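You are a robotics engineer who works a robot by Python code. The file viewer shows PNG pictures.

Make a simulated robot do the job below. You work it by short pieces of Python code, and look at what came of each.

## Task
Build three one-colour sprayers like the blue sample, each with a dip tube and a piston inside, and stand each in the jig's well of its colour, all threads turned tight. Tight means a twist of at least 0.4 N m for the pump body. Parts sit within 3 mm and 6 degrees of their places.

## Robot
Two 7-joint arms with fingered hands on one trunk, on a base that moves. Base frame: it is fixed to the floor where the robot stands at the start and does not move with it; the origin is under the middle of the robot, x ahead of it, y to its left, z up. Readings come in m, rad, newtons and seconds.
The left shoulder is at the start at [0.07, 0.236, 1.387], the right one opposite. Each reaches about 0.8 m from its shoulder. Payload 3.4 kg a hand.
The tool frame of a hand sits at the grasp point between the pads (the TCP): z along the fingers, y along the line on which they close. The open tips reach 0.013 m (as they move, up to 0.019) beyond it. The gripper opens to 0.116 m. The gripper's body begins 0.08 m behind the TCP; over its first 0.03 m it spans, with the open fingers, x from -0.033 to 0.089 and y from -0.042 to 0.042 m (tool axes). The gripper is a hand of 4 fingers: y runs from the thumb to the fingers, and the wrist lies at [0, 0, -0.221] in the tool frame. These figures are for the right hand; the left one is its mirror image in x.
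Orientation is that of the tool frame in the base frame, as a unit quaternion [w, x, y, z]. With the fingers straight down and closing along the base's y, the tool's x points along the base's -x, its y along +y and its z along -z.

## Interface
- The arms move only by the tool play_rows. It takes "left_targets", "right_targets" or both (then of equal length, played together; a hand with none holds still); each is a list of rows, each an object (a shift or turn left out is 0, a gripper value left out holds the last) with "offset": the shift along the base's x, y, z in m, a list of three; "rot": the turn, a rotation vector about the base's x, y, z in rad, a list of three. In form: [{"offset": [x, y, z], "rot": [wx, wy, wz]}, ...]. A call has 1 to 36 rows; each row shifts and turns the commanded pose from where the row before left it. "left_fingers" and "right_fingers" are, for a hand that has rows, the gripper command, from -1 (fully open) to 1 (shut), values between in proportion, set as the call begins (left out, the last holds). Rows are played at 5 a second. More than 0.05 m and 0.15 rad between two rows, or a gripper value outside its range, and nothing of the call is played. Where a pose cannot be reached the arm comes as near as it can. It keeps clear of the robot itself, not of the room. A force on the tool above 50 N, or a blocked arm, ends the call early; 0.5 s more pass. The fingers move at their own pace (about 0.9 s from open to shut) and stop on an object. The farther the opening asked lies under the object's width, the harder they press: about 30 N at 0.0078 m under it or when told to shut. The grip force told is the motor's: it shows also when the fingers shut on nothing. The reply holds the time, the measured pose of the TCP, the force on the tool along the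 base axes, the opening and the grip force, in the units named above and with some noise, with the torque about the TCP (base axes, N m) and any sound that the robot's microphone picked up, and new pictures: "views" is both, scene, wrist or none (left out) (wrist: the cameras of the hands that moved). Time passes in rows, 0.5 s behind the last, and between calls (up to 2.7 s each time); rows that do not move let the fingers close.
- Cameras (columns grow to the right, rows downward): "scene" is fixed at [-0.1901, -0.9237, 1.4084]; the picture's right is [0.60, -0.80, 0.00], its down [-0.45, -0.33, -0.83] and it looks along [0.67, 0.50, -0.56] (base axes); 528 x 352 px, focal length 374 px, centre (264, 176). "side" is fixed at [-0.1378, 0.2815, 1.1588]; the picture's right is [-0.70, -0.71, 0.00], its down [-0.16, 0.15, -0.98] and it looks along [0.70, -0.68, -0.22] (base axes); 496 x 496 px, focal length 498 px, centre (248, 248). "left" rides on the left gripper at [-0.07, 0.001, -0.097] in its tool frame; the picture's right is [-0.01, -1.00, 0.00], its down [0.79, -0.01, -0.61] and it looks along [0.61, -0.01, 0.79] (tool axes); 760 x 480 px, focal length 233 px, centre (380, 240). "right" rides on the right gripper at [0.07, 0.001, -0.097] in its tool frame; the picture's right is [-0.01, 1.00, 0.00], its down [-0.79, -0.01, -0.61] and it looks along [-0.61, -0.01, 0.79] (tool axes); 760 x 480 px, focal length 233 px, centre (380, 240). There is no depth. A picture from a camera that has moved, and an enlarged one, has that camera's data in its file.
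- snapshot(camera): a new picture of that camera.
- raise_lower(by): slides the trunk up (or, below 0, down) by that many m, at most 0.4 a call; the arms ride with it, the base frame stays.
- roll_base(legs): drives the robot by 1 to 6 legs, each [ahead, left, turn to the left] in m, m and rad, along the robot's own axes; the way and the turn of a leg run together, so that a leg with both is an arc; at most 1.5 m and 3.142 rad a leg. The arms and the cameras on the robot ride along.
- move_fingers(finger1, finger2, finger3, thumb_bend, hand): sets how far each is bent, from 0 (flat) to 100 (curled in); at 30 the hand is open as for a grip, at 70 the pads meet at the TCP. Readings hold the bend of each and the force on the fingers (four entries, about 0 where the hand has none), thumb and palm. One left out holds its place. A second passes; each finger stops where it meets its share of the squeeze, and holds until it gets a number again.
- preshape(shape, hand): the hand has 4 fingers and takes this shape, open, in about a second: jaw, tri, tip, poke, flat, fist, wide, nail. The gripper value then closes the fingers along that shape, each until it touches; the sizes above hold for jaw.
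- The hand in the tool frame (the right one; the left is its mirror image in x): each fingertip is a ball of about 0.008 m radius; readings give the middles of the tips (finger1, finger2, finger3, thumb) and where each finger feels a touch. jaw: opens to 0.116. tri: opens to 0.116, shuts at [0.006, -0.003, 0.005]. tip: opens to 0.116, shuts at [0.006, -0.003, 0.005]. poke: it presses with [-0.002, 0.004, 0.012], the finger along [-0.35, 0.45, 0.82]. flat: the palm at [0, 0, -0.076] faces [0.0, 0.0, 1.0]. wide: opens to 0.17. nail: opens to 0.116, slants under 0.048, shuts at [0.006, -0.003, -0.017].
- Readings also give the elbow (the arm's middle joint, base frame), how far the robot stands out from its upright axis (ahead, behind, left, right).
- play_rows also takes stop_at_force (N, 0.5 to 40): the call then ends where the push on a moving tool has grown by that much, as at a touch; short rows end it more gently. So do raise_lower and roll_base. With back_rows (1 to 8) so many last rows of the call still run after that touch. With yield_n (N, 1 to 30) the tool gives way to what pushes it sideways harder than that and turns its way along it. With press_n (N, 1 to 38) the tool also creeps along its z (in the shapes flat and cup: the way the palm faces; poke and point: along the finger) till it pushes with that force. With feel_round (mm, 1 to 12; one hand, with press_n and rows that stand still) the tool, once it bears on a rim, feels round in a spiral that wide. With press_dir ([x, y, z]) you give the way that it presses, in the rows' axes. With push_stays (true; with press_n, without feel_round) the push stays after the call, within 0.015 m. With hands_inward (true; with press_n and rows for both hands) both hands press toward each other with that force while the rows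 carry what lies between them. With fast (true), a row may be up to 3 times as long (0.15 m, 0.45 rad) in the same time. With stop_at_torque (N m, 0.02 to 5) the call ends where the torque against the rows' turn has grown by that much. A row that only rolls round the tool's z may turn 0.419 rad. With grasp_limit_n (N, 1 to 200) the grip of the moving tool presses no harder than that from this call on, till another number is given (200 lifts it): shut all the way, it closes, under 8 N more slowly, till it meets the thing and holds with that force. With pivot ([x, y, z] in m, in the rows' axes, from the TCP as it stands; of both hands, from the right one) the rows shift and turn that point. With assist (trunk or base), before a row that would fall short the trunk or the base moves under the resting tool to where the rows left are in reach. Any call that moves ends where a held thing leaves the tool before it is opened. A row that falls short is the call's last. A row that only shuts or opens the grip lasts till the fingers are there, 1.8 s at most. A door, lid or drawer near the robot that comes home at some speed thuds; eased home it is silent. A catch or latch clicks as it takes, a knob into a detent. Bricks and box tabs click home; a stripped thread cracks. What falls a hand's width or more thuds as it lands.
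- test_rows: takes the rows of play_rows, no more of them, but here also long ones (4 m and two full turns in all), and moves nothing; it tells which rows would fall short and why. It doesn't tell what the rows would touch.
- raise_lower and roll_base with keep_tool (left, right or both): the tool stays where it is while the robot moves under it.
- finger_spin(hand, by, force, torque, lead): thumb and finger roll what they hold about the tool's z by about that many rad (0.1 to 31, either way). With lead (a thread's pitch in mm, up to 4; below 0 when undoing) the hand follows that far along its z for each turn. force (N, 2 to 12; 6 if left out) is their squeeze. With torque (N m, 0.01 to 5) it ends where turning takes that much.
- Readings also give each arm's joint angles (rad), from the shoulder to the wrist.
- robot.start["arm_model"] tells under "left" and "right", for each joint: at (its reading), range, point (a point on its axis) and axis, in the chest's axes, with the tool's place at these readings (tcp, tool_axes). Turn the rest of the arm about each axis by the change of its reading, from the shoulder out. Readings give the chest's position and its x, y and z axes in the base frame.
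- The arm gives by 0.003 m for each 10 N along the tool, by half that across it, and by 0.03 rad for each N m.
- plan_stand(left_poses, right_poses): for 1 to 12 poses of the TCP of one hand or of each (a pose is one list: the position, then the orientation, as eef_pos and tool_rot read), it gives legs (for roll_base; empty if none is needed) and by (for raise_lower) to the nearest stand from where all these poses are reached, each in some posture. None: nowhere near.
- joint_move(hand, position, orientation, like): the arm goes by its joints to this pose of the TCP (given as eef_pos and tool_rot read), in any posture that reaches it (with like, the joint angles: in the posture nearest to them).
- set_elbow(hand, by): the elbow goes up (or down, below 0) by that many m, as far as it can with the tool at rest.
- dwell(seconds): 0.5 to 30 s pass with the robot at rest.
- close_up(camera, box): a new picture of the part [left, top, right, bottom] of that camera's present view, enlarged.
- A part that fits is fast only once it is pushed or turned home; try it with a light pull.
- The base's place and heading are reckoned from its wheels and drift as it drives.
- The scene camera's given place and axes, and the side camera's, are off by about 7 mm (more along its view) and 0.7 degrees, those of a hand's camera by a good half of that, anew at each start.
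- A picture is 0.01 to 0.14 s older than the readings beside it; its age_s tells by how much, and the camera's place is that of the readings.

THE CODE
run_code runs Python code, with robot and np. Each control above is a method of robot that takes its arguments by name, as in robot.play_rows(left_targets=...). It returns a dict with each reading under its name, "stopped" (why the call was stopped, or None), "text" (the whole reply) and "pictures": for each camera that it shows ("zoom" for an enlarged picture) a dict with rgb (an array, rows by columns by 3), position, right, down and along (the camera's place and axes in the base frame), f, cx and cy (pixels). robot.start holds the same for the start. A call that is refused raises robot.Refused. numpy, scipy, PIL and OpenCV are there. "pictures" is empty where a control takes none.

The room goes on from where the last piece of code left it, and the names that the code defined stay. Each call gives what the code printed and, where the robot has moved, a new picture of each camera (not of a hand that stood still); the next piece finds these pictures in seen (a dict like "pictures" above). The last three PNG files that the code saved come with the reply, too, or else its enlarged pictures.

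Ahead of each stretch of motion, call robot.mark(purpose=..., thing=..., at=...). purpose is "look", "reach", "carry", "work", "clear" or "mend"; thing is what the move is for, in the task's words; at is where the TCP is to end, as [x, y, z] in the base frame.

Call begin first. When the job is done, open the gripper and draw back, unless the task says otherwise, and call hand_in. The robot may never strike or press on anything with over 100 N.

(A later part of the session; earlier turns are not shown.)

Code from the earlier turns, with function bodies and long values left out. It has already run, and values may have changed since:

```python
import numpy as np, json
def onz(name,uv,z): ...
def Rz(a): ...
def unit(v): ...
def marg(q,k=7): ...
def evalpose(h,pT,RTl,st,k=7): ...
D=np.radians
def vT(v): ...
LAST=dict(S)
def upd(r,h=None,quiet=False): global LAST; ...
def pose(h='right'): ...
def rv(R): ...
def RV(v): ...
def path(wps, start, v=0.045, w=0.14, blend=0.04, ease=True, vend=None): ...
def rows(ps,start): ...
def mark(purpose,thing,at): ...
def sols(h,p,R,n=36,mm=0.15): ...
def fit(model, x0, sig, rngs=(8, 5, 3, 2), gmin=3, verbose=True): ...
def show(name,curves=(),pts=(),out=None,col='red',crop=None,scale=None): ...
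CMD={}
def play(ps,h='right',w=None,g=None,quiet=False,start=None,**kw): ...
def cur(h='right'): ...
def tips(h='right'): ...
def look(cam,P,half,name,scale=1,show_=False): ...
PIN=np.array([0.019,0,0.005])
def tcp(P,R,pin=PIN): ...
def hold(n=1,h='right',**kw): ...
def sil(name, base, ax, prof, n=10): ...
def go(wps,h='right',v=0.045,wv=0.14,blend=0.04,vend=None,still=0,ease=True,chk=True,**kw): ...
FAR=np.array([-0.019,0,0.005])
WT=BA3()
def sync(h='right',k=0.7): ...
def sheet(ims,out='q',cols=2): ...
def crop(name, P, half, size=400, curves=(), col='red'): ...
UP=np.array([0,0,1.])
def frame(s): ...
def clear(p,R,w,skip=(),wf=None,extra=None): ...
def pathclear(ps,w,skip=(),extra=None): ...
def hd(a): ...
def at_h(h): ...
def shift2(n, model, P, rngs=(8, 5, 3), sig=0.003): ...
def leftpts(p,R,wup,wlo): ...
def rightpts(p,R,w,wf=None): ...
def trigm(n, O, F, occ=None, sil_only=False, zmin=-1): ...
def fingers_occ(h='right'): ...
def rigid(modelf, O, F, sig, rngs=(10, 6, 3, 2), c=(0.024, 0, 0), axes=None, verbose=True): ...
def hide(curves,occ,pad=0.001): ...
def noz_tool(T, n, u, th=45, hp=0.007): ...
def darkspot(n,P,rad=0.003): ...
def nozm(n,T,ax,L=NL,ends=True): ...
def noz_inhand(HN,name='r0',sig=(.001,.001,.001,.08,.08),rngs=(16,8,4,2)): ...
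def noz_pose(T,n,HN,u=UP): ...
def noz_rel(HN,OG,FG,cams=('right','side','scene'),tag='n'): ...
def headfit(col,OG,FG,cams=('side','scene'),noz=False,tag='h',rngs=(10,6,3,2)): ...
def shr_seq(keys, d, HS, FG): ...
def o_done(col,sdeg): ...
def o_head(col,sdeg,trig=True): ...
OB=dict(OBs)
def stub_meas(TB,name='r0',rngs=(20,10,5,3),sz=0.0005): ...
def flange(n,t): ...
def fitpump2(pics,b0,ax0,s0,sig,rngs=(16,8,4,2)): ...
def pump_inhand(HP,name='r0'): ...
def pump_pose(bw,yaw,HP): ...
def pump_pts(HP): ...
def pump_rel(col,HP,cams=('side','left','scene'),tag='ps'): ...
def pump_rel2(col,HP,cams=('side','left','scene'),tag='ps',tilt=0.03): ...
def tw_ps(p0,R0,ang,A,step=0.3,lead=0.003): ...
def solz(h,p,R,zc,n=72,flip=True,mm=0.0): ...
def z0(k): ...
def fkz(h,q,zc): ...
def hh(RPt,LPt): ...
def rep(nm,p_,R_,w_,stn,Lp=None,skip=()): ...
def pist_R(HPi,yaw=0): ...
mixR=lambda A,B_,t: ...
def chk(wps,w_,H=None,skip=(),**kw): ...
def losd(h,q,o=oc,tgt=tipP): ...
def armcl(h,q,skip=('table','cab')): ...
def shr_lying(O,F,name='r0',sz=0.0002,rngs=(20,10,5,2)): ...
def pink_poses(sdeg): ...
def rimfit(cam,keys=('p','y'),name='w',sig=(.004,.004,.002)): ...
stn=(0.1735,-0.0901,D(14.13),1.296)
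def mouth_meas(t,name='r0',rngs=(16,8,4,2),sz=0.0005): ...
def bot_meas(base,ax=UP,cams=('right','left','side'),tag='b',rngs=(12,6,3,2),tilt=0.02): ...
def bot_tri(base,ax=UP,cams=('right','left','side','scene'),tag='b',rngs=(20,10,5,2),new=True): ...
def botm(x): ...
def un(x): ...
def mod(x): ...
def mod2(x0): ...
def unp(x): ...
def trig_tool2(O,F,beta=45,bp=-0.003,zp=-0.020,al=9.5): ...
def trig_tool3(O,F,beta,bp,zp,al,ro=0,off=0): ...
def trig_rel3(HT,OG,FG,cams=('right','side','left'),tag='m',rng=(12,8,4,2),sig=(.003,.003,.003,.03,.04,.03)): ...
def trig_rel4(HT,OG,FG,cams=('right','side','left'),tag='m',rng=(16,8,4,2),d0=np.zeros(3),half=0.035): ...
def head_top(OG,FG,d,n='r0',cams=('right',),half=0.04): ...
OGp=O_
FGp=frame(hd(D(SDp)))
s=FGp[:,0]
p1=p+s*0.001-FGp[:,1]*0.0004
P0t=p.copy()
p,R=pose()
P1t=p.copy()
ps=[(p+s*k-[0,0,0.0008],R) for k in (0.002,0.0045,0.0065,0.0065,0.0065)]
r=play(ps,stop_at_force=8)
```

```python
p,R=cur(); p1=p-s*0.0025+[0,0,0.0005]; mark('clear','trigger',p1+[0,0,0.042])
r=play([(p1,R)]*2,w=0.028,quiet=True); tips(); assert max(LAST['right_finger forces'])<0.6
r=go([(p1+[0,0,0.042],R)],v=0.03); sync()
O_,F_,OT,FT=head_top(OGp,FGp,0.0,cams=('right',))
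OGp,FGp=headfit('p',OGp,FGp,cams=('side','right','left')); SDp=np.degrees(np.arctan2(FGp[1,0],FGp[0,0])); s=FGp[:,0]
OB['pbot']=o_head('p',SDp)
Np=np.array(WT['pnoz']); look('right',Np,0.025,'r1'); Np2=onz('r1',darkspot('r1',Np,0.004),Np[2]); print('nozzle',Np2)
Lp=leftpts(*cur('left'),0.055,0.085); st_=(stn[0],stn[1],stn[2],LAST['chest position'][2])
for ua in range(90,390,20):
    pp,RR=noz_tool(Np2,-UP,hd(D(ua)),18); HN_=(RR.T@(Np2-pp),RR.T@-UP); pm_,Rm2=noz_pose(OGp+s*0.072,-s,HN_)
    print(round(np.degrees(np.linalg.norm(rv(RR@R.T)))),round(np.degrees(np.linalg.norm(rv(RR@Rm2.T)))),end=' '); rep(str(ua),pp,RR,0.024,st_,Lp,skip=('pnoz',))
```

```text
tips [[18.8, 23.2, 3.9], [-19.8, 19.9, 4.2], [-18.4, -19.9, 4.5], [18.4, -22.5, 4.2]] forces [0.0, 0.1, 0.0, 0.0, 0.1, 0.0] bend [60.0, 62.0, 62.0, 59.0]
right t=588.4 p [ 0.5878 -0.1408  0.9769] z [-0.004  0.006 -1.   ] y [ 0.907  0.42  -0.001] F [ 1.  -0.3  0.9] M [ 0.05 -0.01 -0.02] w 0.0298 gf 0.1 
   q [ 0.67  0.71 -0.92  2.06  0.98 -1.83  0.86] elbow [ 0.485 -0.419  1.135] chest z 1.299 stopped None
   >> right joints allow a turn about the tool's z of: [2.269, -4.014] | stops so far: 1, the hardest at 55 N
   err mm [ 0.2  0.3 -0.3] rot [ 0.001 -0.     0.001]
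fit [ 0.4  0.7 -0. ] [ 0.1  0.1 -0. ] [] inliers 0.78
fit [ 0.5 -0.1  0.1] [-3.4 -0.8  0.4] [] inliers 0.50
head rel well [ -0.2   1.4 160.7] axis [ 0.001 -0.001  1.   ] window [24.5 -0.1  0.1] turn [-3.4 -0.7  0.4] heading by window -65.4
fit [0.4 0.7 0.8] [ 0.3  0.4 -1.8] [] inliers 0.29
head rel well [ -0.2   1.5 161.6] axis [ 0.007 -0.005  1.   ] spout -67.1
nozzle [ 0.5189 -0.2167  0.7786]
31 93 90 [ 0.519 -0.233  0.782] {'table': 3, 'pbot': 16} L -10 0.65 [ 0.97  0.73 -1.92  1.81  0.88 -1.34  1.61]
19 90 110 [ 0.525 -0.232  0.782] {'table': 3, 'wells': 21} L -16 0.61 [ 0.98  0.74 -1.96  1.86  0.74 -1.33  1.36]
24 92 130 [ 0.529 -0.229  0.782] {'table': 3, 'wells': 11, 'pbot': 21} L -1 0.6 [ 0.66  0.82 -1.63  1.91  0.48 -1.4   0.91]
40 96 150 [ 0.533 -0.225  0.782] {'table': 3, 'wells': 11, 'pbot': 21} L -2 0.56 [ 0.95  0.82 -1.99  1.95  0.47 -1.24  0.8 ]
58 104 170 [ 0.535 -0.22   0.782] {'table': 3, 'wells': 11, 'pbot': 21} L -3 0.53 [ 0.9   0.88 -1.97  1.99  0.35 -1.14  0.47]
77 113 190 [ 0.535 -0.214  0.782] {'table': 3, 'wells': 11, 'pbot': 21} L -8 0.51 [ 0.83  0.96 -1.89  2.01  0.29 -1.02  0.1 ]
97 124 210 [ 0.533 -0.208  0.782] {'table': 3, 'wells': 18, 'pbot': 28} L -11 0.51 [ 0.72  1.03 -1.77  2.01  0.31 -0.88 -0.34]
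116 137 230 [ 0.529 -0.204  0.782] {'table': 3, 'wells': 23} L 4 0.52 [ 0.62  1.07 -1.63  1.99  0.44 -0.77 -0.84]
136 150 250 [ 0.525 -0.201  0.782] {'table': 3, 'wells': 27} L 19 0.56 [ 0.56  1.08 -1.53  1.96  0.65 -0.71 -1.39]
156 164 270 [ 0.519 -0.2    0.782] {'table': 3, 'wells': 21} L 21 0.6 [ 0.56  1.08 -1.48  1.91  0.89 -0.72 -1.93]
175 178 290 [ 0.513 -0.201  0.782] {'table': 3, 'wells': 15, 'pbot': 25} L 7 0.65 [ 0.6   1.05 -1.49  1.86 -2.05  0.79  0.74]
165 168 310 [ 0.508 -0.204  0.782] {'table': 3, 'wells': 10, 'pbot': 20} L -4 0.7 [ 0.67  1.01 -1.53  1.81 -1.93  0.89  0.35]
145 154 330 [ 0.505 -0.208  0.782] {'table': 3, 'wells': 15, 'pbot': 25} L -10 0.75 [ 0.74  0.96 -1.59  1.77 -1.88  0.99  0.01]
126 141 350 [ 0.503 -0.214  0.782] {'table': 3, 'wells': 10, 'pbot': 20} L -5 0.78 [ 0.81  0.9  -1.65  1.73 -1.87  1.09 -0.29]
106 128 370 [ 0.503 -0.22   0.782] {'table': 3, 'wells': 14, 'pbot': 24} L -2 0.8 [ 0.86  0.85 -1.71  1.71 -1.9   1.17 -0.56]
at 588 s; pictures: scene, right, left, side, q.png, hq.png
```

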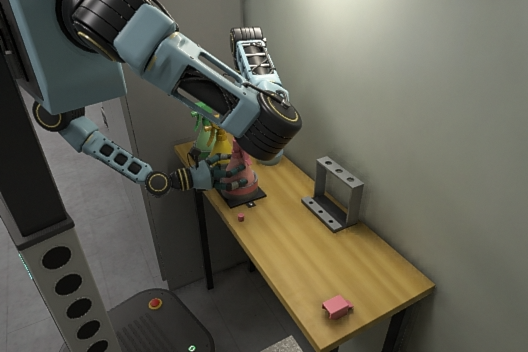

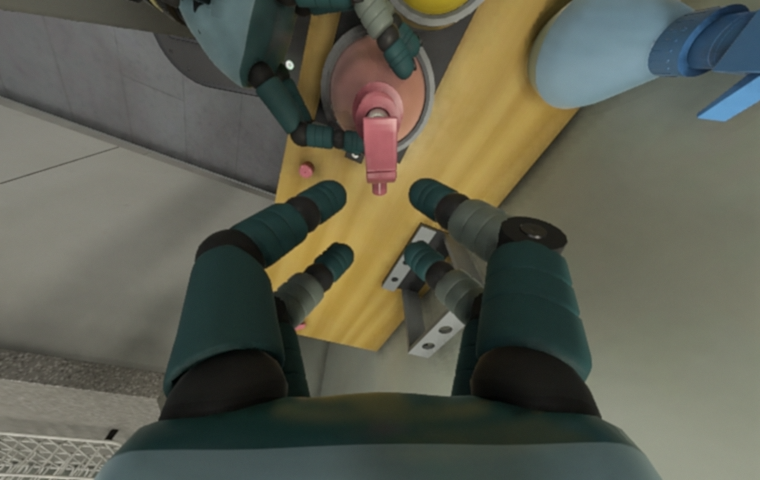

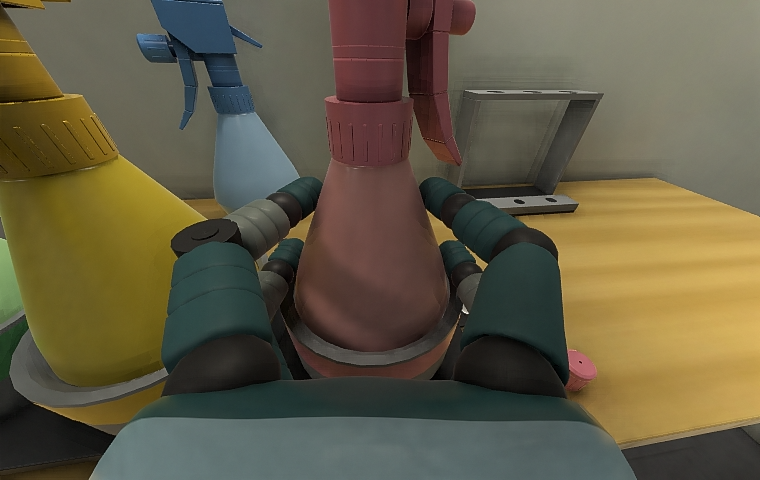

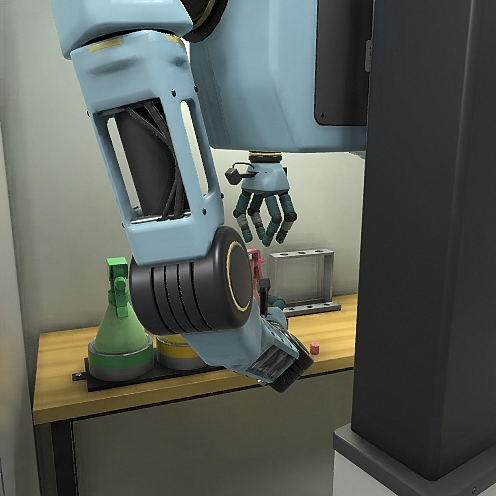

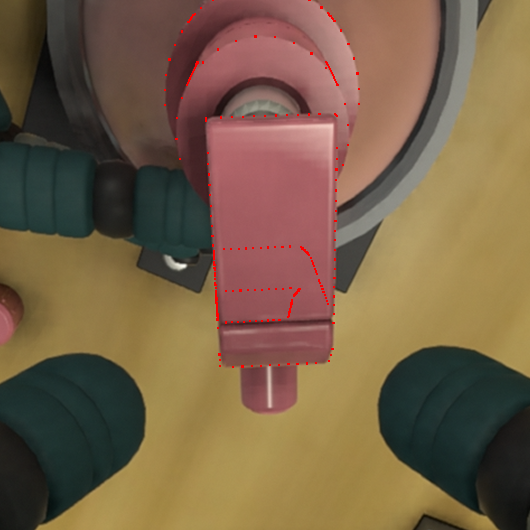

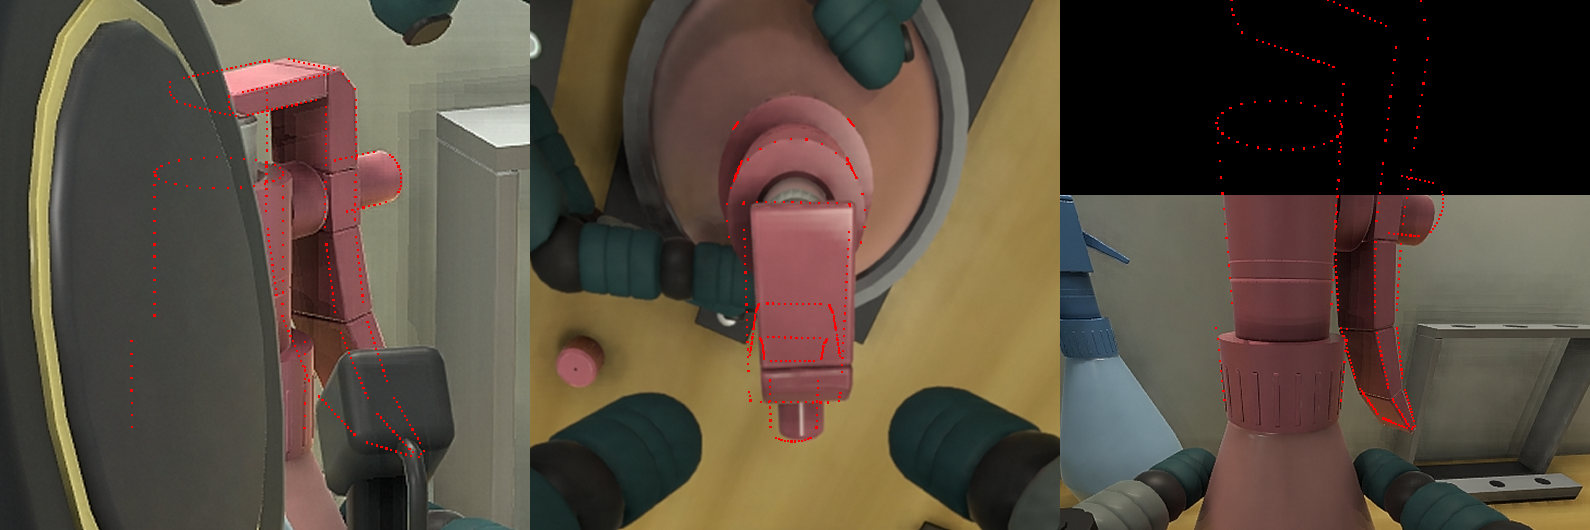

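```python
OGp=O_.copy(); SDp=-65.6; FGp=frame(hd(D(SDp))); s=FGp[:,0]; OB['pbot']=o_head('p',SDp)
def noz_tool2(T,n,u,th,pin,hp=0.007):
    _,RR=noz_tool(T,n,u,th,hp); return tcp(T+unit(n)*hp,RR,pin),RR
p,R=cur()
for nm,pin,ths in (('near',PIN,(0,8,18,28)),('far',FAR,(0,-8,-16,-24))):
    for th in ths:
        pm_,Rm2=noz_tool2(OGp+s*0.049,-s,UP,th,pin); e_=evalpose('right',pm_,Rm2,st_)
        print(nm,th,'mount',round(e_[0],2),{k:round(1000*v) for k,v in clear(pm_,Rm2,0.016).items() if v<0.03},round(hh(rightpts(pm_,Rm2,0.016),Lp)),'| pick',end=' ')
        for ua in range(70,280,20):
            pp,RR=noz_tool2(Np2,-UP,hd(D(ua)),th,pin); c=clear(pp,RR,0.024,('pnoz','table')); print('%d:%d/%d'%(ua,hh(rightpts(pp,RR,0.024),Lp),1000*min(c.values())),end=' ')
        print()
```

```text
near 0 mount 0.35 {'rack': 15, 'pbot': 1} 12 | pick 70:5/29 90:0/43 110:7/32 130:15/19 150:5/11 170:0/8 190:-5/-1 210:-12/3 230:-11/19 250:-4/24 270:-5/11 
near 8 mount 0.49 {'pbot': 3} 14 | pick 70:-9/15 90:-13/29 110:-2/27 130:10/15 150:2/11 170:-2/8 190:-6/3 210:-10/10 230:-4/21 250:8/25 270:8/17 
near 18 mount 0.56 {'pbot': 3} 19 | pick 70:-15/-6 90:-10/15 110:-15/20 130:0/11 150:-1/10 170:-2/11 190:-7/11 210:-11/18 230:3/22 250:18/26 270:21/21 
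near 28 mount 0.72 {'pbot': 3} 25 | pick 70:-12/-13 90:-8/5 110:-17/13 130:-8/7 150:-6/11 170:-1/14 190:-7/18 210:-3/23 230:9/25 250:21/29 270:26/24 
far 0 mount 0.52 {'pbot': 3} 49 | pick 70:0/-3 90:1/11 110:-5/0 130:-12/1 150:-10/11 170:0/14 190:-1/24 210:10/39 230:25/56 250:25/62 270:27/49 
far -8 mount 0.38 {'rack': 17, 'pbot': 3} 48 | pick 70:8/14 90:6/17 110:0/6 130:-8/4 150:-12/13 170:1/11 190:-2/19 210:4/33 230:14/48 250:12/49 270:13/43 
far -16 mount 0.17 {'rack': 13, 'pbot': 3} 48 | pick 70:18/26 90:16/21 110:5/13 130:-5/9 150:-10/14 170:-3/10 190:-2/15 210:-1/28 230:2/25 250:1/25 270:0/33 
far -24 mount -9 {'rack': 23, 'pbot': 3} 46 | pick 70:20/28 90:25/22 110:12/18 130:0/13 150:-6/15 170:-7/8 190:-1/11 210:-4/12 230:-8/-2 250:-11/0 270:-14/16
at 588 s; pictures: none, as the robot has not moved
```

```python
Lr=np.r_[fingers_occ('left'),leftpts(*cur('left'),0.055,0.085)[56:]]; print(len(Lr),len(leftpts(*cur('left'),0.055,0.085)))
def who(A,B):
    Dm=np.linalg.norm(A[:,None,:3]-B[None,:,:3],axis=2)-A[:,None,3]-B[None,:,3]; i,j=np.unravel_index(Dm.argmin(),Dm.shape); return round(1000*Dm[i,j]),i,np.round(B[j,:3],3).tolist()
for th in (6,9,12):
    for ua in (120,126,132,138):
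        pp,RR=noz_tool(Np2,-UP,hd(D(ua)),th); print(th,ua,[who(rightpts(pp+[0,0,dz],RR,0.024),Lr) for dz in (0,0.03)],[who(rightpts(pp+[0,0,dz],RR,0.024),Lr)[0] for dz in (0.06,0.09,0.12)])
for th in (9,):
    for ro in (-30,-15,0,15,30):
        u=RV(s*D(ro))@UP
        for dd in (0.075,0.049):
            pm_,Rm2=noz_tool(OGp+s*dd,-s,u,th); e_=evalpose('right',pm_,Rm2,st_); H_=rightpts(pm_,Rm2,0.016,0.0); far=H_[28:56]
            print(th,ro,dd,round(e_[0],2),np.round(e_[1],2),armcl('right',e_[1]),{k:round(1000*v) for k,v in clear(pm_,Rm2,0.016).items() if v<0.04},'far pair',round(1000*float((OB['pbot'](far[:,:3])-far[:,3]).min())),'L',who(H_,Lr)[0])
```

```text
118 118
6 120 [(11, np.int64(115), [0.477, -0.123, 0.869]), (26, np.int64(5), [0.554, -0.148, 0.827])] [33, 39, 48]
6 126 [(14, np.int64(115), [0.477, -0.123, 0.869]), (22, np.int64(5), [0.547, -0.149, 0.827])] [28, 36, 46]
6 132 [(15, np.int64(4), [0.539, -0.15, 0.827]), (18, np.int64(5), [0.547, -0.149, 0.827])] [23, 33, 44]
6 138 [(12, np.int64(4), [0.539, -0.15, 0.827]), (15, np.int64(5), [0.547, -0.149, 0.827])] [19, 30, 43]
9 120 [(4, np.int64(115), [0.477, -0.123, 0.869]), (24, np.int64(5), [0.554, -0.148, 0.827])] [30, 38, 48]
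9 126 [(8, np.int64(115), [0.477, -0.123, 0.869]), (20, np.int64(5), [0.547, -0.149, 0.827])] [26, 35, 46]
9 132 [(13, np.int64(70), [0.523, -0.149, 0.865]), (16, np.int64(5), [0.547, -0.149, 0.827])] [21, 32, 44]
9 138 [(10, np.int64(4), [0.539, -0.15, 0.827]), (13, np.int64(5), [0.539, -0.15, 0.827])] [17, 29, 43]
12 120 [(-2, np.int64(115), [0.477, -0.123, 0.869]), (19, np.int64(114), [0.477, -0.123, 0.869])] [28, 37, 48]
12 126 [(3, np.int64(115), [0.477, -0.123, 0.869]), (18, np.int64(5), [0.547, -0.149, 0.827])] [23, 34, 46]
12 132 [(9, np.int64(70), [0.523, -0.149, 0.865]), (15, np.int64(5), [0.547, -0.149, 0.827])] [19, 31, 44]
12 138 [(8, np.int64(70), [0.523, -0.149, 0.865]), (11, np.int64(5), [0.539, -0.15, 0.827])] [15, 28, 43]
9 -30 0.075 0.38 [ 0.51  0.71 -0.91  0.93  2.41 -1.63 -0.04] {'wall': 54, 'rack': 22} {'rack': 19, 'pbot': 18} far pair 22 L 37
9 -30 0.049 0.43 [ 0.49  0.72 -0.95  1.02  2.43 -1.55 -0.01] {'rack': 29} {'rack': 26, 'pbot': -2} far pair 0 L 19
9 -15 0.075 0.43 [ 1.    0.79 -1.95  0.96 -0.    1.46  2.54] {'wall': 57, 'rack': 26} {'rack': 22, 'pbot': 18} far pair 21 L 38
9 -15 0.049 0.47 [ 1.03  0.78 -2.    1.05  0.04  1.38  2.53] {'rack': 33} {'rack': 30, 'pbot': -1} far pair 0 L 20
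9 0 0.075 0.45 [ 1.    0.8  -1.95  0.99  0.02  1.42  2.27] {'rack': 29} {'rack': 25, 'pbot': 18} far pair 22 L 37
9 0 0.049 0.51 [ 1.03  0.8  -2.    1.08  0.06  1.33  2.26] {'rack': 36} {'rack': 33, 'pbot': 3} far pair 1 L 19
9 15 0.075 0.46 [ 0.99  0.82 -1.94  1.01  0.05  1.39  2.01] {'rack': 31} {'rack': 28, 'pbot': 18} far pair 21 L 37
9 15 0.049 0.52 [ 1.03  0.81 -2.    1.1   0.09  1.31  1.99] {'rack': 38} {'rack': 36, 'pbot': -1} far pair 0 L 20
9 30 0.075 0.47 [ 0.99  0.83 -1.94  1.02  0.08  1.37  1.73] {'rack': 32} {'rack': 29, 'pbot': 18} far pair 22 L 41
9 30 0.049 0.53 [ 1.02  0.82 -1.99  1.11  0.13  1.29  1.71] {'rack': 40} {'rack': 37, 'pbot': -2} far pair 1 L 25
at 588 s; pictures: none, as the robot has not moved
```

```python
p,R=cur()
def nozplan(ua,Np_):
    pp,RR=noz_tool(Np_,-UP,hd(D(ua)),18); pso=pp+[0,-0.008,0.04]
    w1=[(np.array([0.585,-0.21,0.965]),mixR(R,RR,0.15)),(np.array([0.55,-0.265,0.875]),mixR(R,RR,0.7)),(pso,RR)]
    return pp,RR,pso,w1
for ua in (245,255):
    pp,RR,pso,w1=nozplan(ua,Np2); ps1=path(w1,cur(),blend=[0.04,0.04,0.01],w=0.148)
    print(ua,len(ps1),pathclear(ps1,0.024),min(who(rightpts(a,b_,0.024),Lr)[0] for a,b_ in ps1+[(pp,RR)]),[round(float(evalpose('right',a,b_,st_)[0]),2) for a,b_ in ps1[::2]])
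    HN_=(RR.T@(Np2-pp),RR.T@-UP); pm_,Rm2=noz_pose(OGp+s*0.074,-s,HN_)
    Rv2=Rz(D(-125))@RR
    for nm,w2 in (('direct',[(pp+[0,-0.008,0.035],RR),(np.array([0.575,-0.27,0.87]),mixR(RR,Rm2,0.5)),(pm_+s*0.025,Rm2),(pm_,Rm2)]),):
        ps2=path(w2,(pp,RR),blend=[0.02,0.04,0.02,0.01],w=0.148)
        print('  ',nm,len(ps2),pathclear(ps2,0.016,('pnoz','table')),min(who(rightpts(a,b_,0.016),Lr)[0] for a,b_ in ps2),[round(float(evalpose('right',a,b_,st_)[0]),2) for a,b_ in ps2[::2]])
        allp=ps1[1::2]+[ps1[-1],(pp,RR)]+ps2[::2]+[ps2[-1]]; print(len(allp),robot.test_rows(right_targets=rows(allp,cur()))['text'])
for q,e in sols('right',pm_,Rm2,24,0.15): print(np.round(q,2),np.round(e,3),round(marg(q),2),armcl('right',q))
```

```text
245 18 {'pnoz': 27, 'pbot': 12} 12 [0.43, 0.32, 0.26, 0.23, 0.23, 0.25, 0.29, 0.35, 0.39]
   direct 21 {'pbot': 17} 13 [0.48, 0.47, 0.58, 0.73, 0.83, 0.76, 0.65, 0.57, 0.53, 0.53, 0.56]
23 every row is in reach
right fingertips at the last pose, as now bent (base frame): [[0.502, -0.395, 0.928], [0.502, -0.407, 0.892], [0.458, -0.407, 0.892], [0.458, -0.395, 0.928]]
255 20 {'pnoz': 28, 'pbot': 12} 15 [0.43, 0.33, 0.27, 0.24, 0.23, 0.24, 0.27, 0.32, 0.37, 0.41]
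   direct 22 {'wells': 29, 'pbot': 17} 17 [0.5, 0.49, 0.6, 0.75, 0.82, 0.75, 0.64, 0.55, 0.51, 0.51, 0.57]
24 every row is in reach
right fingertips at the last pose, as now bent (base frame): [[0.502, -0.395, 0.928], [0.502, -0.407, 0.892], [0.458, -0.407, 0.892], [0.458, -0.395, 0.928]]
[ 1.33  0.81 -2.39  1.2   0.21  1.23  2.19] [ 0.528 -0.436  1.229] 0.18 {}
[ 1.14  0.9  -2.04  1.2  -0.07  1.22  2.34] [ 0.508 -0.456  1.207] 0.53 {}
[ 0.89  0.94 -1.63  1.2  -0.34  1.25  2.49] [ 0.485 -0.467  1.181] 0.52 {}
[ 0.64  0.92 -1.21  1.2   2.55 -1.31 -0.52] [ 0.462 -0.47   1.153] 0.32 {}
[ 0.64  0.92 -1.21  1.2  -0.6   1.31  2.62] [ 0.462 -0.47   1.153] 0.39 {}
[ 0.43  0.84 -0.84  1.2   2.3  -1.4  -0.42] [ 0.44  -0.463  1.125] 0.56 {}
[ 0.43  0.84 -0.84  1.2  -0.84  1.4   2.72] [ 0.44  -0.463  1.125] 0.28 {}
[ 0.29  0.72 -0.53  1.2   2.07 -1.52 -0.34] [ 0.421 -0.447  1.099] 0.49 {}
[ 0.29  0.72 -0.53  1.2  -1.07  1.52  2.81] [ 0.421 -0.447  1.099] 0.2 {}
[ 0.21  0.57 -0.27  1.2   1.85 -1.65 -0.28] [ 0.406 -0.423  1.076] 0.36 {'rack': 59}
[ 0.19  0.42 -0.05  1.2   1.63 -1.78 -0.26] [ 0.396 -0.393  1.058] 0.22 {'rack': 59}
at 588 s; pictures: scene, side
```

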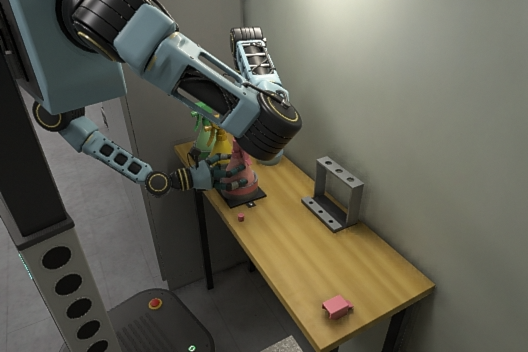

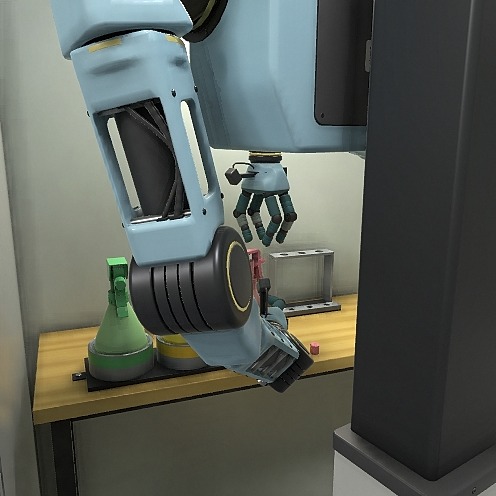

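```python
UA=252; pp,RR,pso,w1=nozplan(UA,Np2); mark('reach','nozzle',pp)
r=go(w1,blend=[0.04,0.04,0.01],wv=0.148,w=0.024); sync()
look('right',Np2-[0,0,0.007],0.025,'r1'); Np3=onz('r1',darkspot('r1',Np2,0.004),Np2[2]); print(Np3)
x=fit(lambda x:hide(nozm('r1',Np3+np.r_[x,0],-UP),fingers_occ(),-0.001),[0,0],[.002,.002],rngs=(12,6,3)) if False else None
m0=hide(nozm('r1',Np3,-UP),fingers_occ(),-0.001); x=fit(lambda x:[(n,C+x) for n,C in m0],np.zeros(3),[.002,.002,.0003],rngs=(12,6,3)); show('r1',[C+x for _,C in m0],pts=[Np3]); Np4=Np3+x; print(Np4)
```

```text
right t=592.5 p [ 0.5242 -0.2097  0.8227] z [ 0.1    0.304 -0.947] y [-0.95   0.314  0.001] F [-1.4  0.6  0.3] M [-0.01  0.03 -0.01] w 0.0224 gf 0.1 
   q [ 0.36  1.18 -1.24  2.11  0.72 -0.81 -1.52] elbow [ 0.407 -0.523  1.178] chest z 1.298 stopped None
   >> right joints allow a turn about the tool's z of: [5.76, -1.571] | stops so far: 1, the hardest at 55 N
   err mm [ 0.2 -0.7  0.5] rot [ 0.011 -0.003 -0.005]
[ 0.5194 -0.2173  0.7786]
fit [-0.0008 -0.003   0.0044] inliers 0.73
[ 0.5186 -0.2203  0.783 ]
at 592 s; pictures: scene, right, side, r1.png
```

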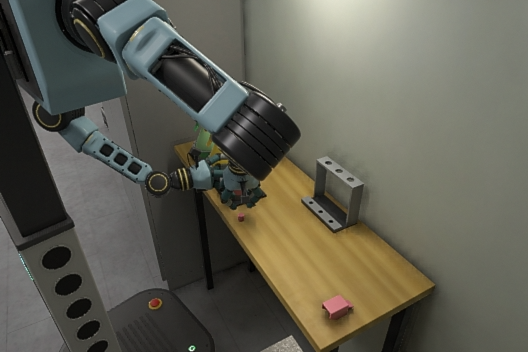

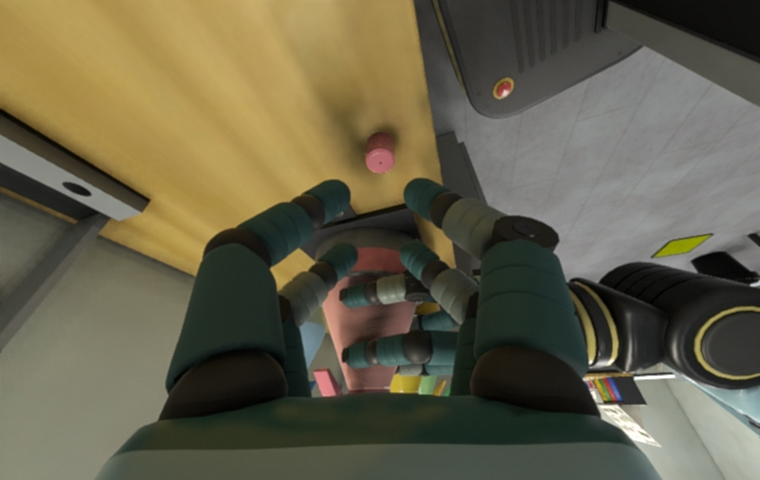

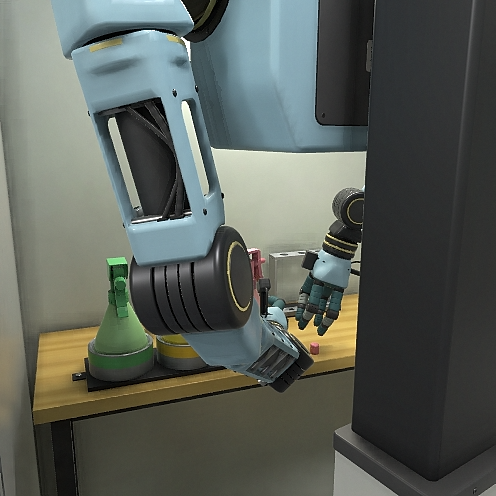

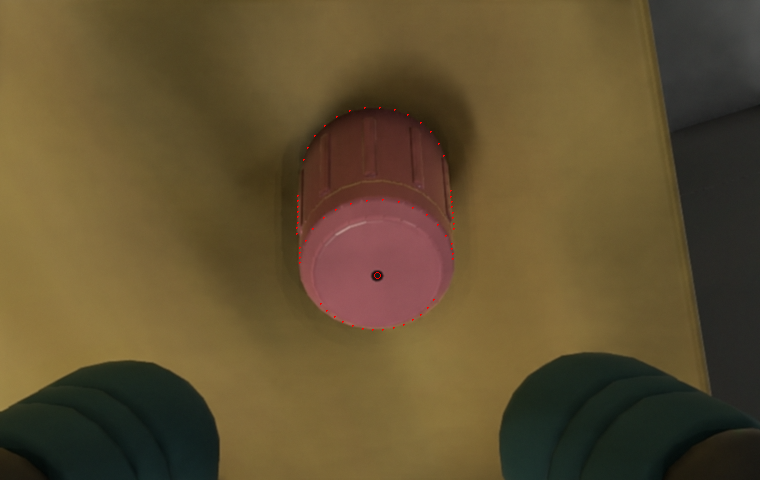

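```python
Np5=np.array([0.5192,-0.2172,0.7786]); pp,RR=noz_tool(Np5,-UP,hd(D(UA)),18)
r=go([(pp+[0,0,0.02],RR),(pp,RR)],v=0.016,blend=0.008,still=1); sync()
look('right',Np5-[0,0,0.007],0.025,'r1'); N6=onz('r1',darkspot('r1',Np5,0.004),Np5[2]); p,R=pose(); print(N6,'pinch level in tool',np.round(1000*R.T@(N6-[0,0,0.007]-p),1)); tips()
look('side',Np5,0.03,'aside'); look('scene',Np5,0.03,'ascene')
sheet([crop(n,Np5-[0,0,0.007],0.025,500,[C for _,C in nozm(n,N6,-UP)]) for n in ('r1','aside','ascene')],'q',3)
```

```text
right t=594.0 p [ 0.5244 -0.2022  0.781 ] z [ 0.094  0.297 -0.95 ] y [-0.949  0.316  0.005] F [-0.6 -0.2  0.4] M [-0.01 -0.   -0.01] w 0.0224 gf 0.1 
   q [ 0.34  1.06 -1.27  1.96  0.68 -0.77 -1.54] elbow [ 0.411 -0.504  1.155] chest z 1.298 stopped None
   >> right joints allow a turn about the tool's z of: [5.76, -2.269] | stops so far: 1, the hardest at 55 N
   err mm [ 0.1 -0.7 -1.2] rot [ 0.004  0.004 -0.007]
[ 0.5199 -0.2177  0.7786] pinch level in tool [18.3 -0.7  3.9]
tips [[19.2, 19.9, 4.9], [-18.4, 19.3, 5.2], [-19.1, -19.1, 4.4], [18.0, -19.7, 4.7]] forces [0.0, 0.0, 0.0, 0.1, 0.0, 0.0] bend [62.0, 62.0, 62.0, 62.0]
at 594 s; pictures: scene, right, side, q.png
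```

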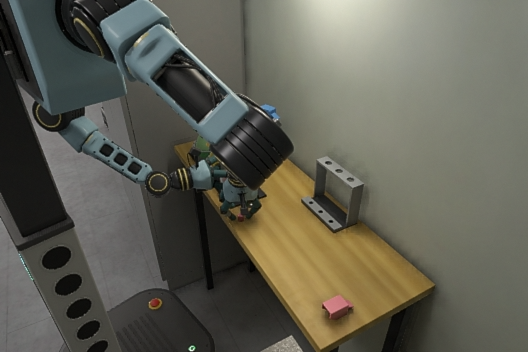

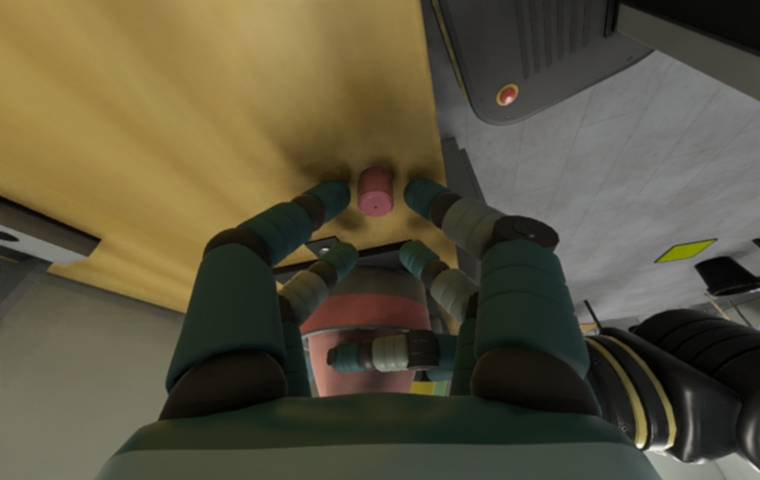

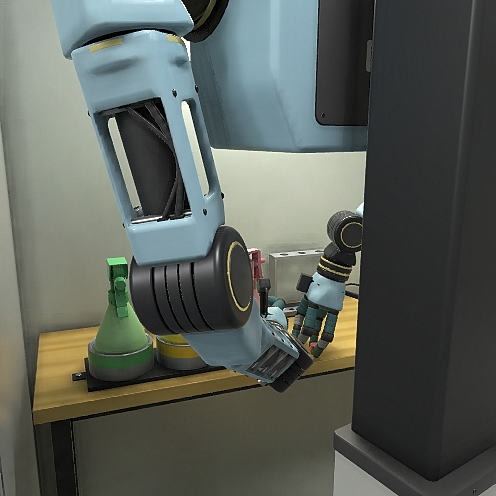

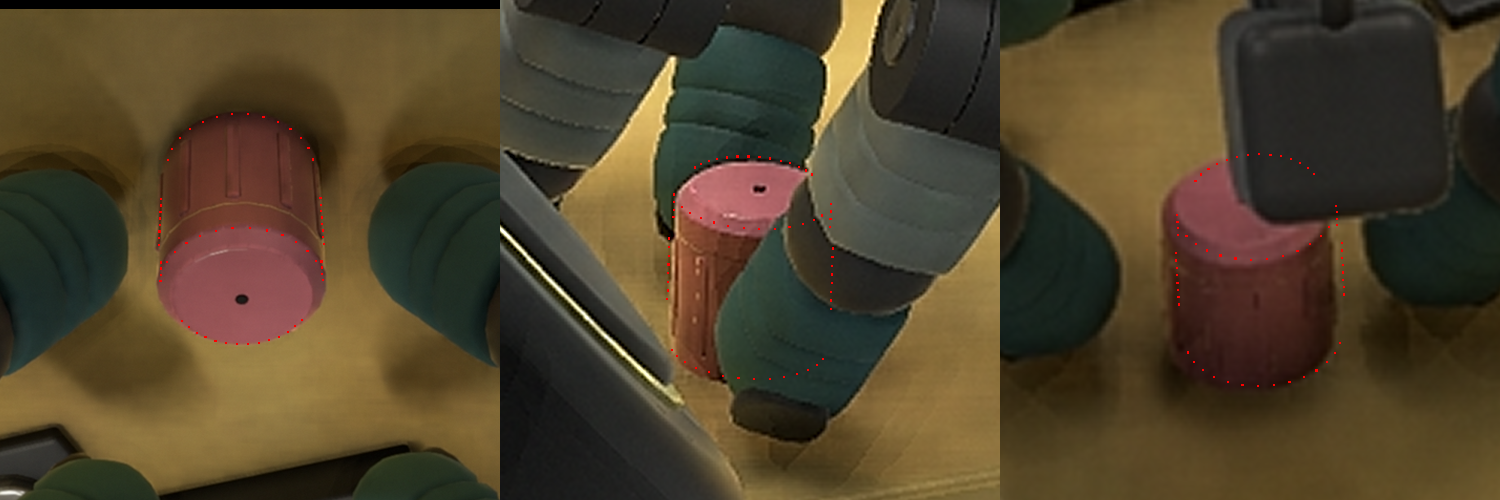

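```python
p,R=cur(); p1=p+[0,0,0.0005]
play([(p1,R)]*2,g=1,grasp_limit_n=5,quiet=True); hold(1); tips(); sync()
assert LAST['right_finger forces'][0]>1.5
p,R=pose(); HN=(R.T@(N6-p),R.T@-UP); HN[0][1]=0
OB.pop('pnoz',None); mark('carry','nozzle',noz_pose(OGp+s*0.056,-s,HN)[0])
p,R=cur(); r=play([(p+np.array([0,-0.008,0.03])*f,R) for f in (0.15,0.5,0.85,1)]); sync(); tips()
HN=noz_inhand(HN); print(HN)
```

```text
right t=595.5 p [ 0.5244 -0.2019  0.7813] z [ 0.094  0.297 -0.95 ] y [-0.949  0.316  0.005] F [-1.5 -0.3  0. ] M [-0.03  0.01  0.02] w 0.007 gf 5.0 
   q [ 0.34  1.07 -1.27  1.96  0.68 -0.77 -1.54] elbow [ 0.411 -0.504  1.155] chest z 1.298 stopped None
   >> right joints allow a turn about the tool's z of: [5.76, -2.269] | stops so far: 1, the hardest at 55 N
   err mm [ 0.   0.  -0.6] rot [ 0.002  0.003 -0.005]
tips [[19.3, 14.9, 5.1], [-18.8, 6.4, 4.7], [-19.6, -6.2, 4.5], [19.3, -12.4, 5.0]] forces [5.0, 0.0, 0.0, 0.1, 5.0, 0.1] bend [66.0, 71.0, 71.0, 66.0]
right t=596.8 p [ 0.5259 -0.2098  0.8114] z [ 0.094  0.297 -0.95 ] y [-0.949  0.316  0.005] F [-0.1  0.5 -0.2] M [ 0.03 -0.01  0.04] w 0.007 gf 4.7 
   q [ 0.36  1.15 -1.25  2.06  0.72 -0.8  -1.54] elbow [ 0.412 -0.519  1.178] chest z 1.298 stopped None
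   >> right joints allow a turn about the tool's z of: [5.76, -1.571] | stops so far: 1, the hardest at 55 N
   err mm [ 1.5  0.1 -0.1] rot [ 0.002  0.002 -0.003]
tips [[19.3, 14.9, 5.1], [-18.8, 6.4, 4.7], [-19.6, -6.2, 4.5], [19.3, -12.4, 5.0]] forces [5.0, 0.0, 0.0, 0.0, 5.0, 0.0] bend [66.0, 71.0, 71.0, 66.0]
fit [-0.0013 -0.0016  0.0021 -0.0075  0.0249] inliers 0.53
pinch-level centre [19.8  0.7  1.6] axis [ 0.287 -0.013  0.958]
(array([ 0.0178,  0.0008, -0.0051]), array([ 0.2874, -0.0126,  0.9577]))
at 597 s; pictures: scene, right, side, r0.png
```

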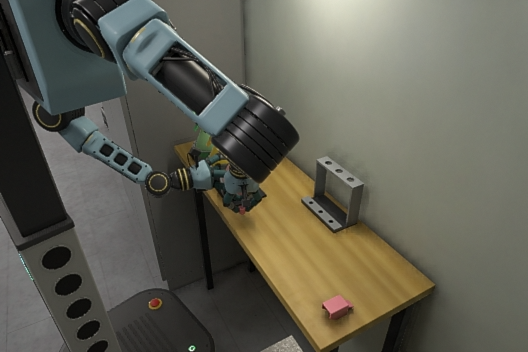

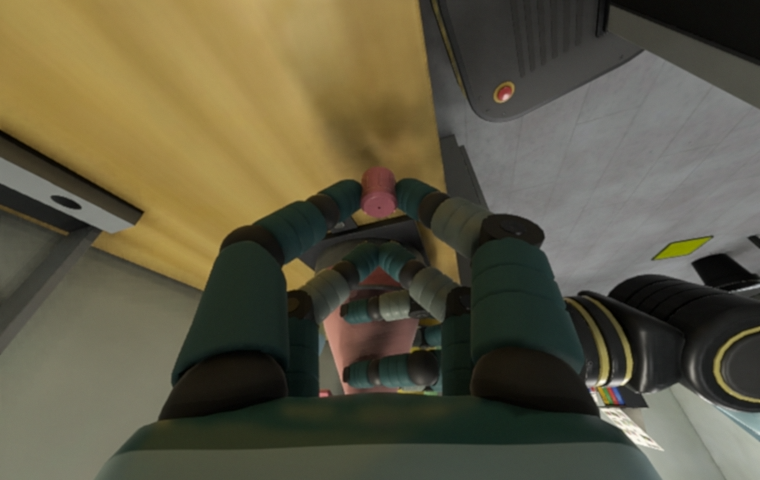

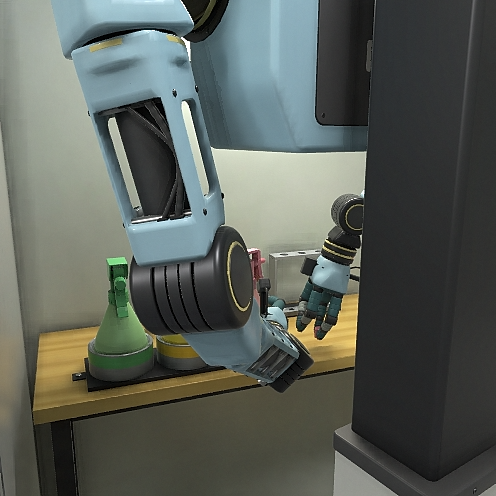

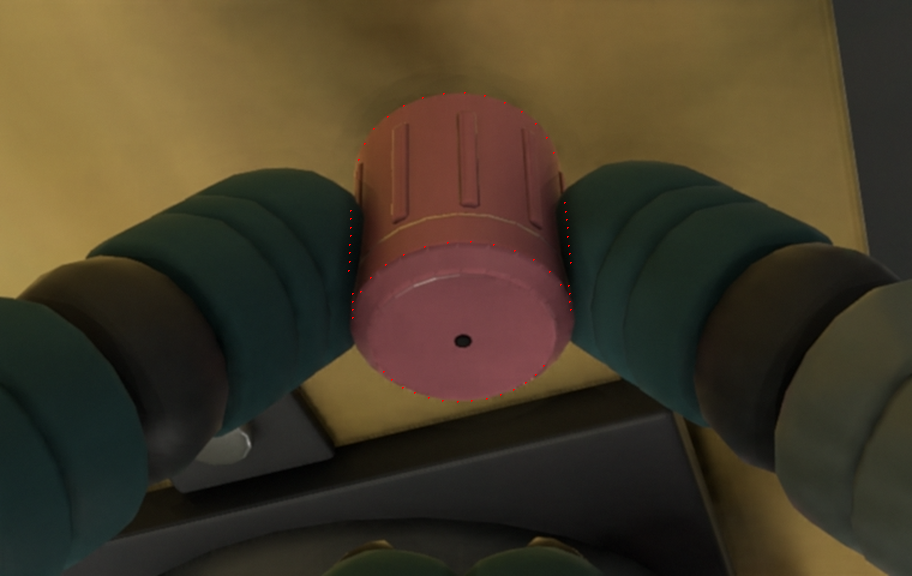

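```python
HN=(np.array([0.0168,0.0008,-0.003]),unit([0.295,-0.01,0.955]))
p,R=cur(); pm_,Rm2=noz_pose(OGp+s*0.074,-s,HN)
w2=[(np.array([0.575,-0.27,0.87]),mixR(R,Rm2,0.5)),(pm_+s*0.025,Rm2),(pm_,Rm2)]
ps=chk(w2,0.016,[[*(HN[0]+HN[1]*0.009),0.012]],blend=[0.04,0.02,0.01],w=0.148,vend=[0.12,0.3,0.6])
print(min(who(rightpts(a,b_,0.016),Lr)[0] for a,b_ in ps))
r=go(w2,blend=[0.04,0.02,0.01],wv=0.148,vend=[0.12,0.3,0.6],still=1); sync()
print(armcl('right',np.array(LAST['right_joint angles'])))
HN2=noz_inhand(HN,sig=(.0003,.0005,.0003,.08,.08)); d=noz_rel(HN2,OGp,FGp)
```

```text
21 hand {'pbot': 16} held {'pbot': 8} left 16
[0.46, 0.49, 0.54, 0.59, 0.66, 0.74, 0.82, 0.82, 0.82, 0.75, 0.7, 0.65, 0.6, 0.56, 0.53, 0.52, 0.51, 0.52, 0.55, 0.55, 0.55]
every row is in reach
18
right t=601.7 p [ 0.6002 -0.1696  0.9124] z [-0.386  0.874 -0.295] y [0.914 0.405 0.004] F [0.4 0.1 0.7] M [-0.    0.01  0.  ] w 0.0069 gf 4.8 
   q [ 0.51  0.89 -1.02  1.22  2.44 -1.34 -0.48] elbow [ 0.446 -0.468  1.141] chest z 1.2989 stopped None
   >> right joints allow a turn about the tool's z of: [3.665, -2.618] | stops so far: 1, the hardest at 55 N
   err mm [-0.8  1.2  0.9] rot [ 0.002 -0.003  0.001]
{}
fit [ 0.0005 -0.0015  0.001   0.0022 -0.0297] inliers 0.69
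pinch-level centre [19.4  0.5  1.9] axis [ 0.323 -0.008  0.946]
right spout [ 1.1 -0.7] nozzle [0.1 0. ] rel [-1.3 -5.3] [0.01 1.   0.  ] [-0.6  0.   0.8]
side spout [0.9 0.3] nozzle [ 0.8 -1.6] rel [8.9 2.2] [ 0.68 -0.73  0.  ] [0.18 0.17 0.97]
scene spout [ 8.4 -3.5] nozzle [2.6 9.3] rel [ 3.7 10.5] [0.77 0.63 0.  ] [-0.31  0.38  0.87]
nozzle mouth - tip (forward,left,up) [ 7.8 -1.4  5.2] res [-0.   4.8 -2.4  4.   1.4 -8.9]
at 602 s; pictures: scene, right, side, r0.png, q.png
```

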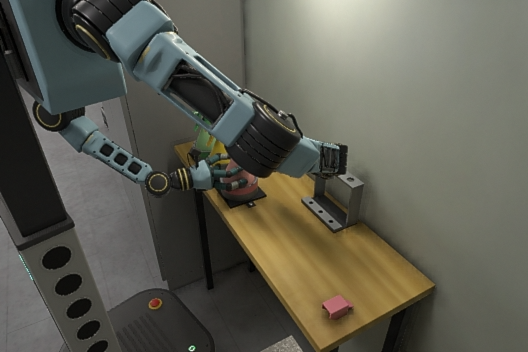

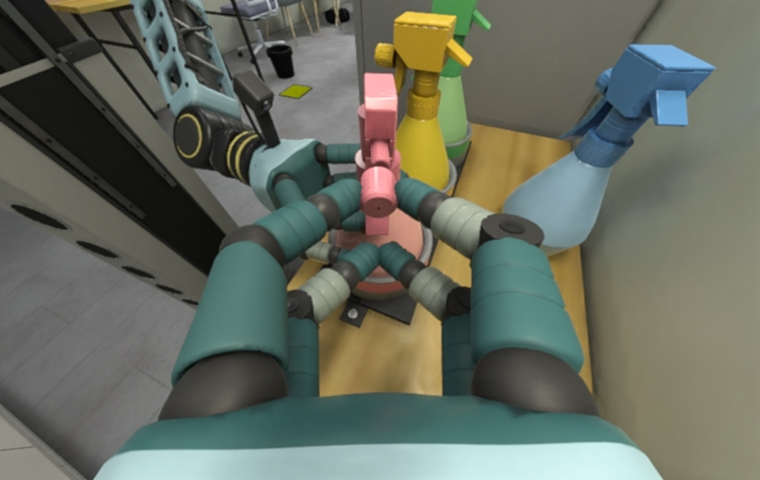

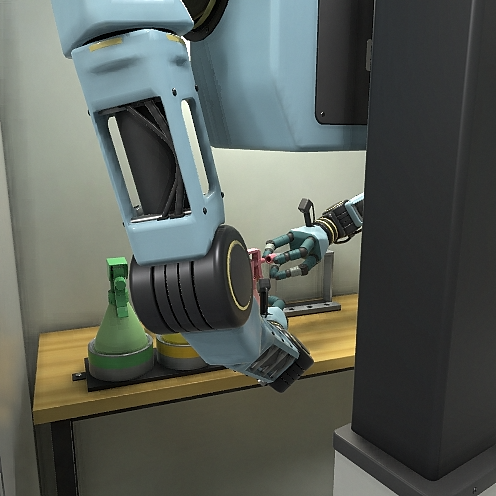

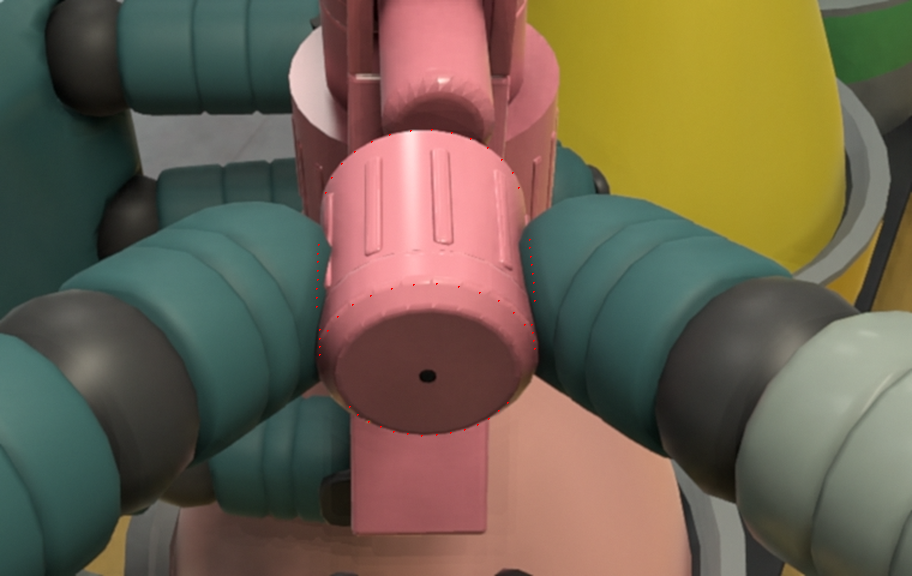

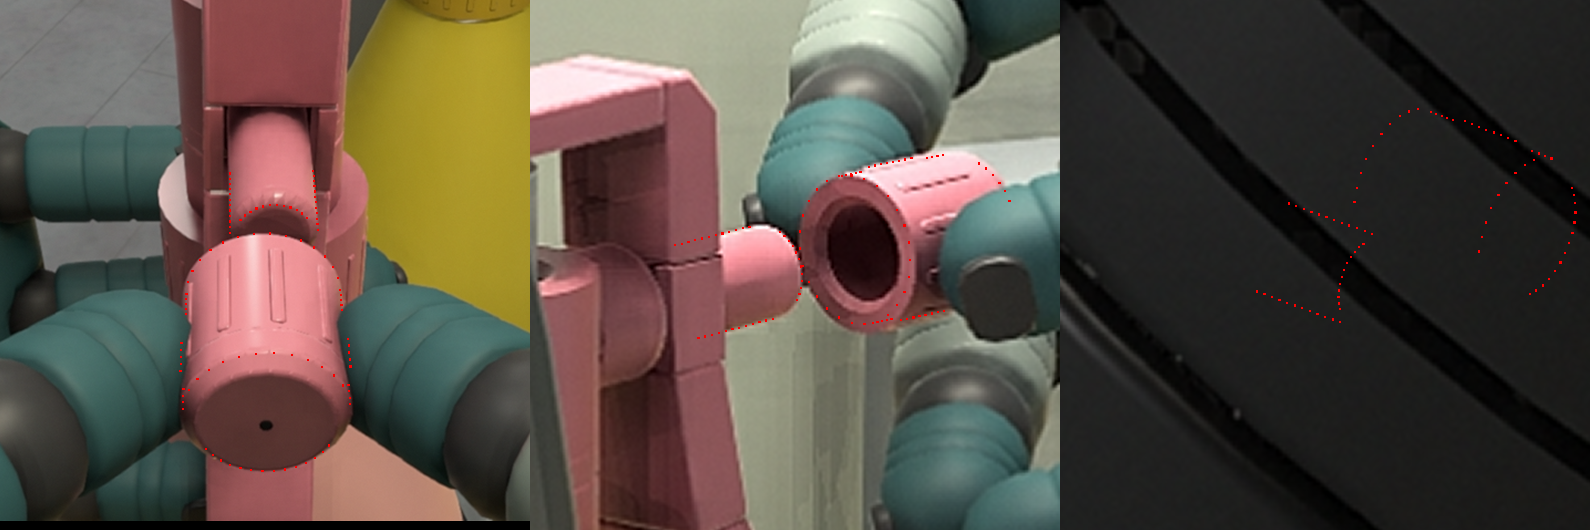

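```python
d=noz_rel(HN2,OGp,FGp,cams=('right','side'))
p,R=cur(); print('nozzle axis in head frame',np.round(FGp.T@(R@HN2[1]),3))
n='r2'; look('right',OGp+s*0.02-[0,0,0.01],0.055,n); T=p+R@HN2[0]; ax=R@HN2[1]
occ=np.r_[fingers_occ(),[[*(T+ax*k),0.0085] for k in (0.002,0.008,0.015)]]
b_=OGp-[0,0,0.044]
hm=hide(sil(n,b_,UP,[(0.024,0.012),(0.051,0.012)],14)+sil(n,b_,UP,[(0.002,0.0163),(0.021,0.0163)],8),occ)
xa,e1,e2=shift2(n,lambda d:[(k,C+d) for k,C in hm],OGp,rngs=(14,8,4,2)); print('pump shift',1000*xa)
OT,FT,m2=rigid(lambda O,F:hide(trigm(n,O,F),occ),OGp+e1*xa[0],FGp,(.001,.002,.001,.06,.03,.05),(14,8,4,2),axes=FGp)
print('window',np.round(1000*FGp.T@(OT+FT[:,0]*0.024-OGp-e1*xa[0]),1),'turn',np.round(np.degrees(FGp.T@rv(FT@FGp.T)),1))
show(n,[C for _,C in m2]+[C+e1*xa[0]+e2*xa[1] for _,C in hm],scale=1.6)
```

```text
right spout [ 1.1 -0.7] nozzle [ 0.1 -0. ] rel [-1.4 -5.3] [0.01 1.   0.  ] [-0.6  0.   0.8]
side spout [0.9 0.3] nozzle [ 0.8 -1.6] rel [8.9 2.3] [ 0.68 -0.73  0.  ] [0.18 0.17 0.97]
nozzle mouth - tip (forward,left,up) [10.6 -1.7  0.9] res [-0.3 -0.3 -0.3  0.3]
nozzle axis in head frame [-1.     0.002  0.03 ]
pump shift [0.6011 1.0825]
fit [-0.5  0.3  0.1] [-3.2  0.6  1. ] [] inliers 0.88
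window [23.5  0.3  0.1] turn [-3.2  0.6  1. ]
at 602 s; pictures: q.png, r2.png
```

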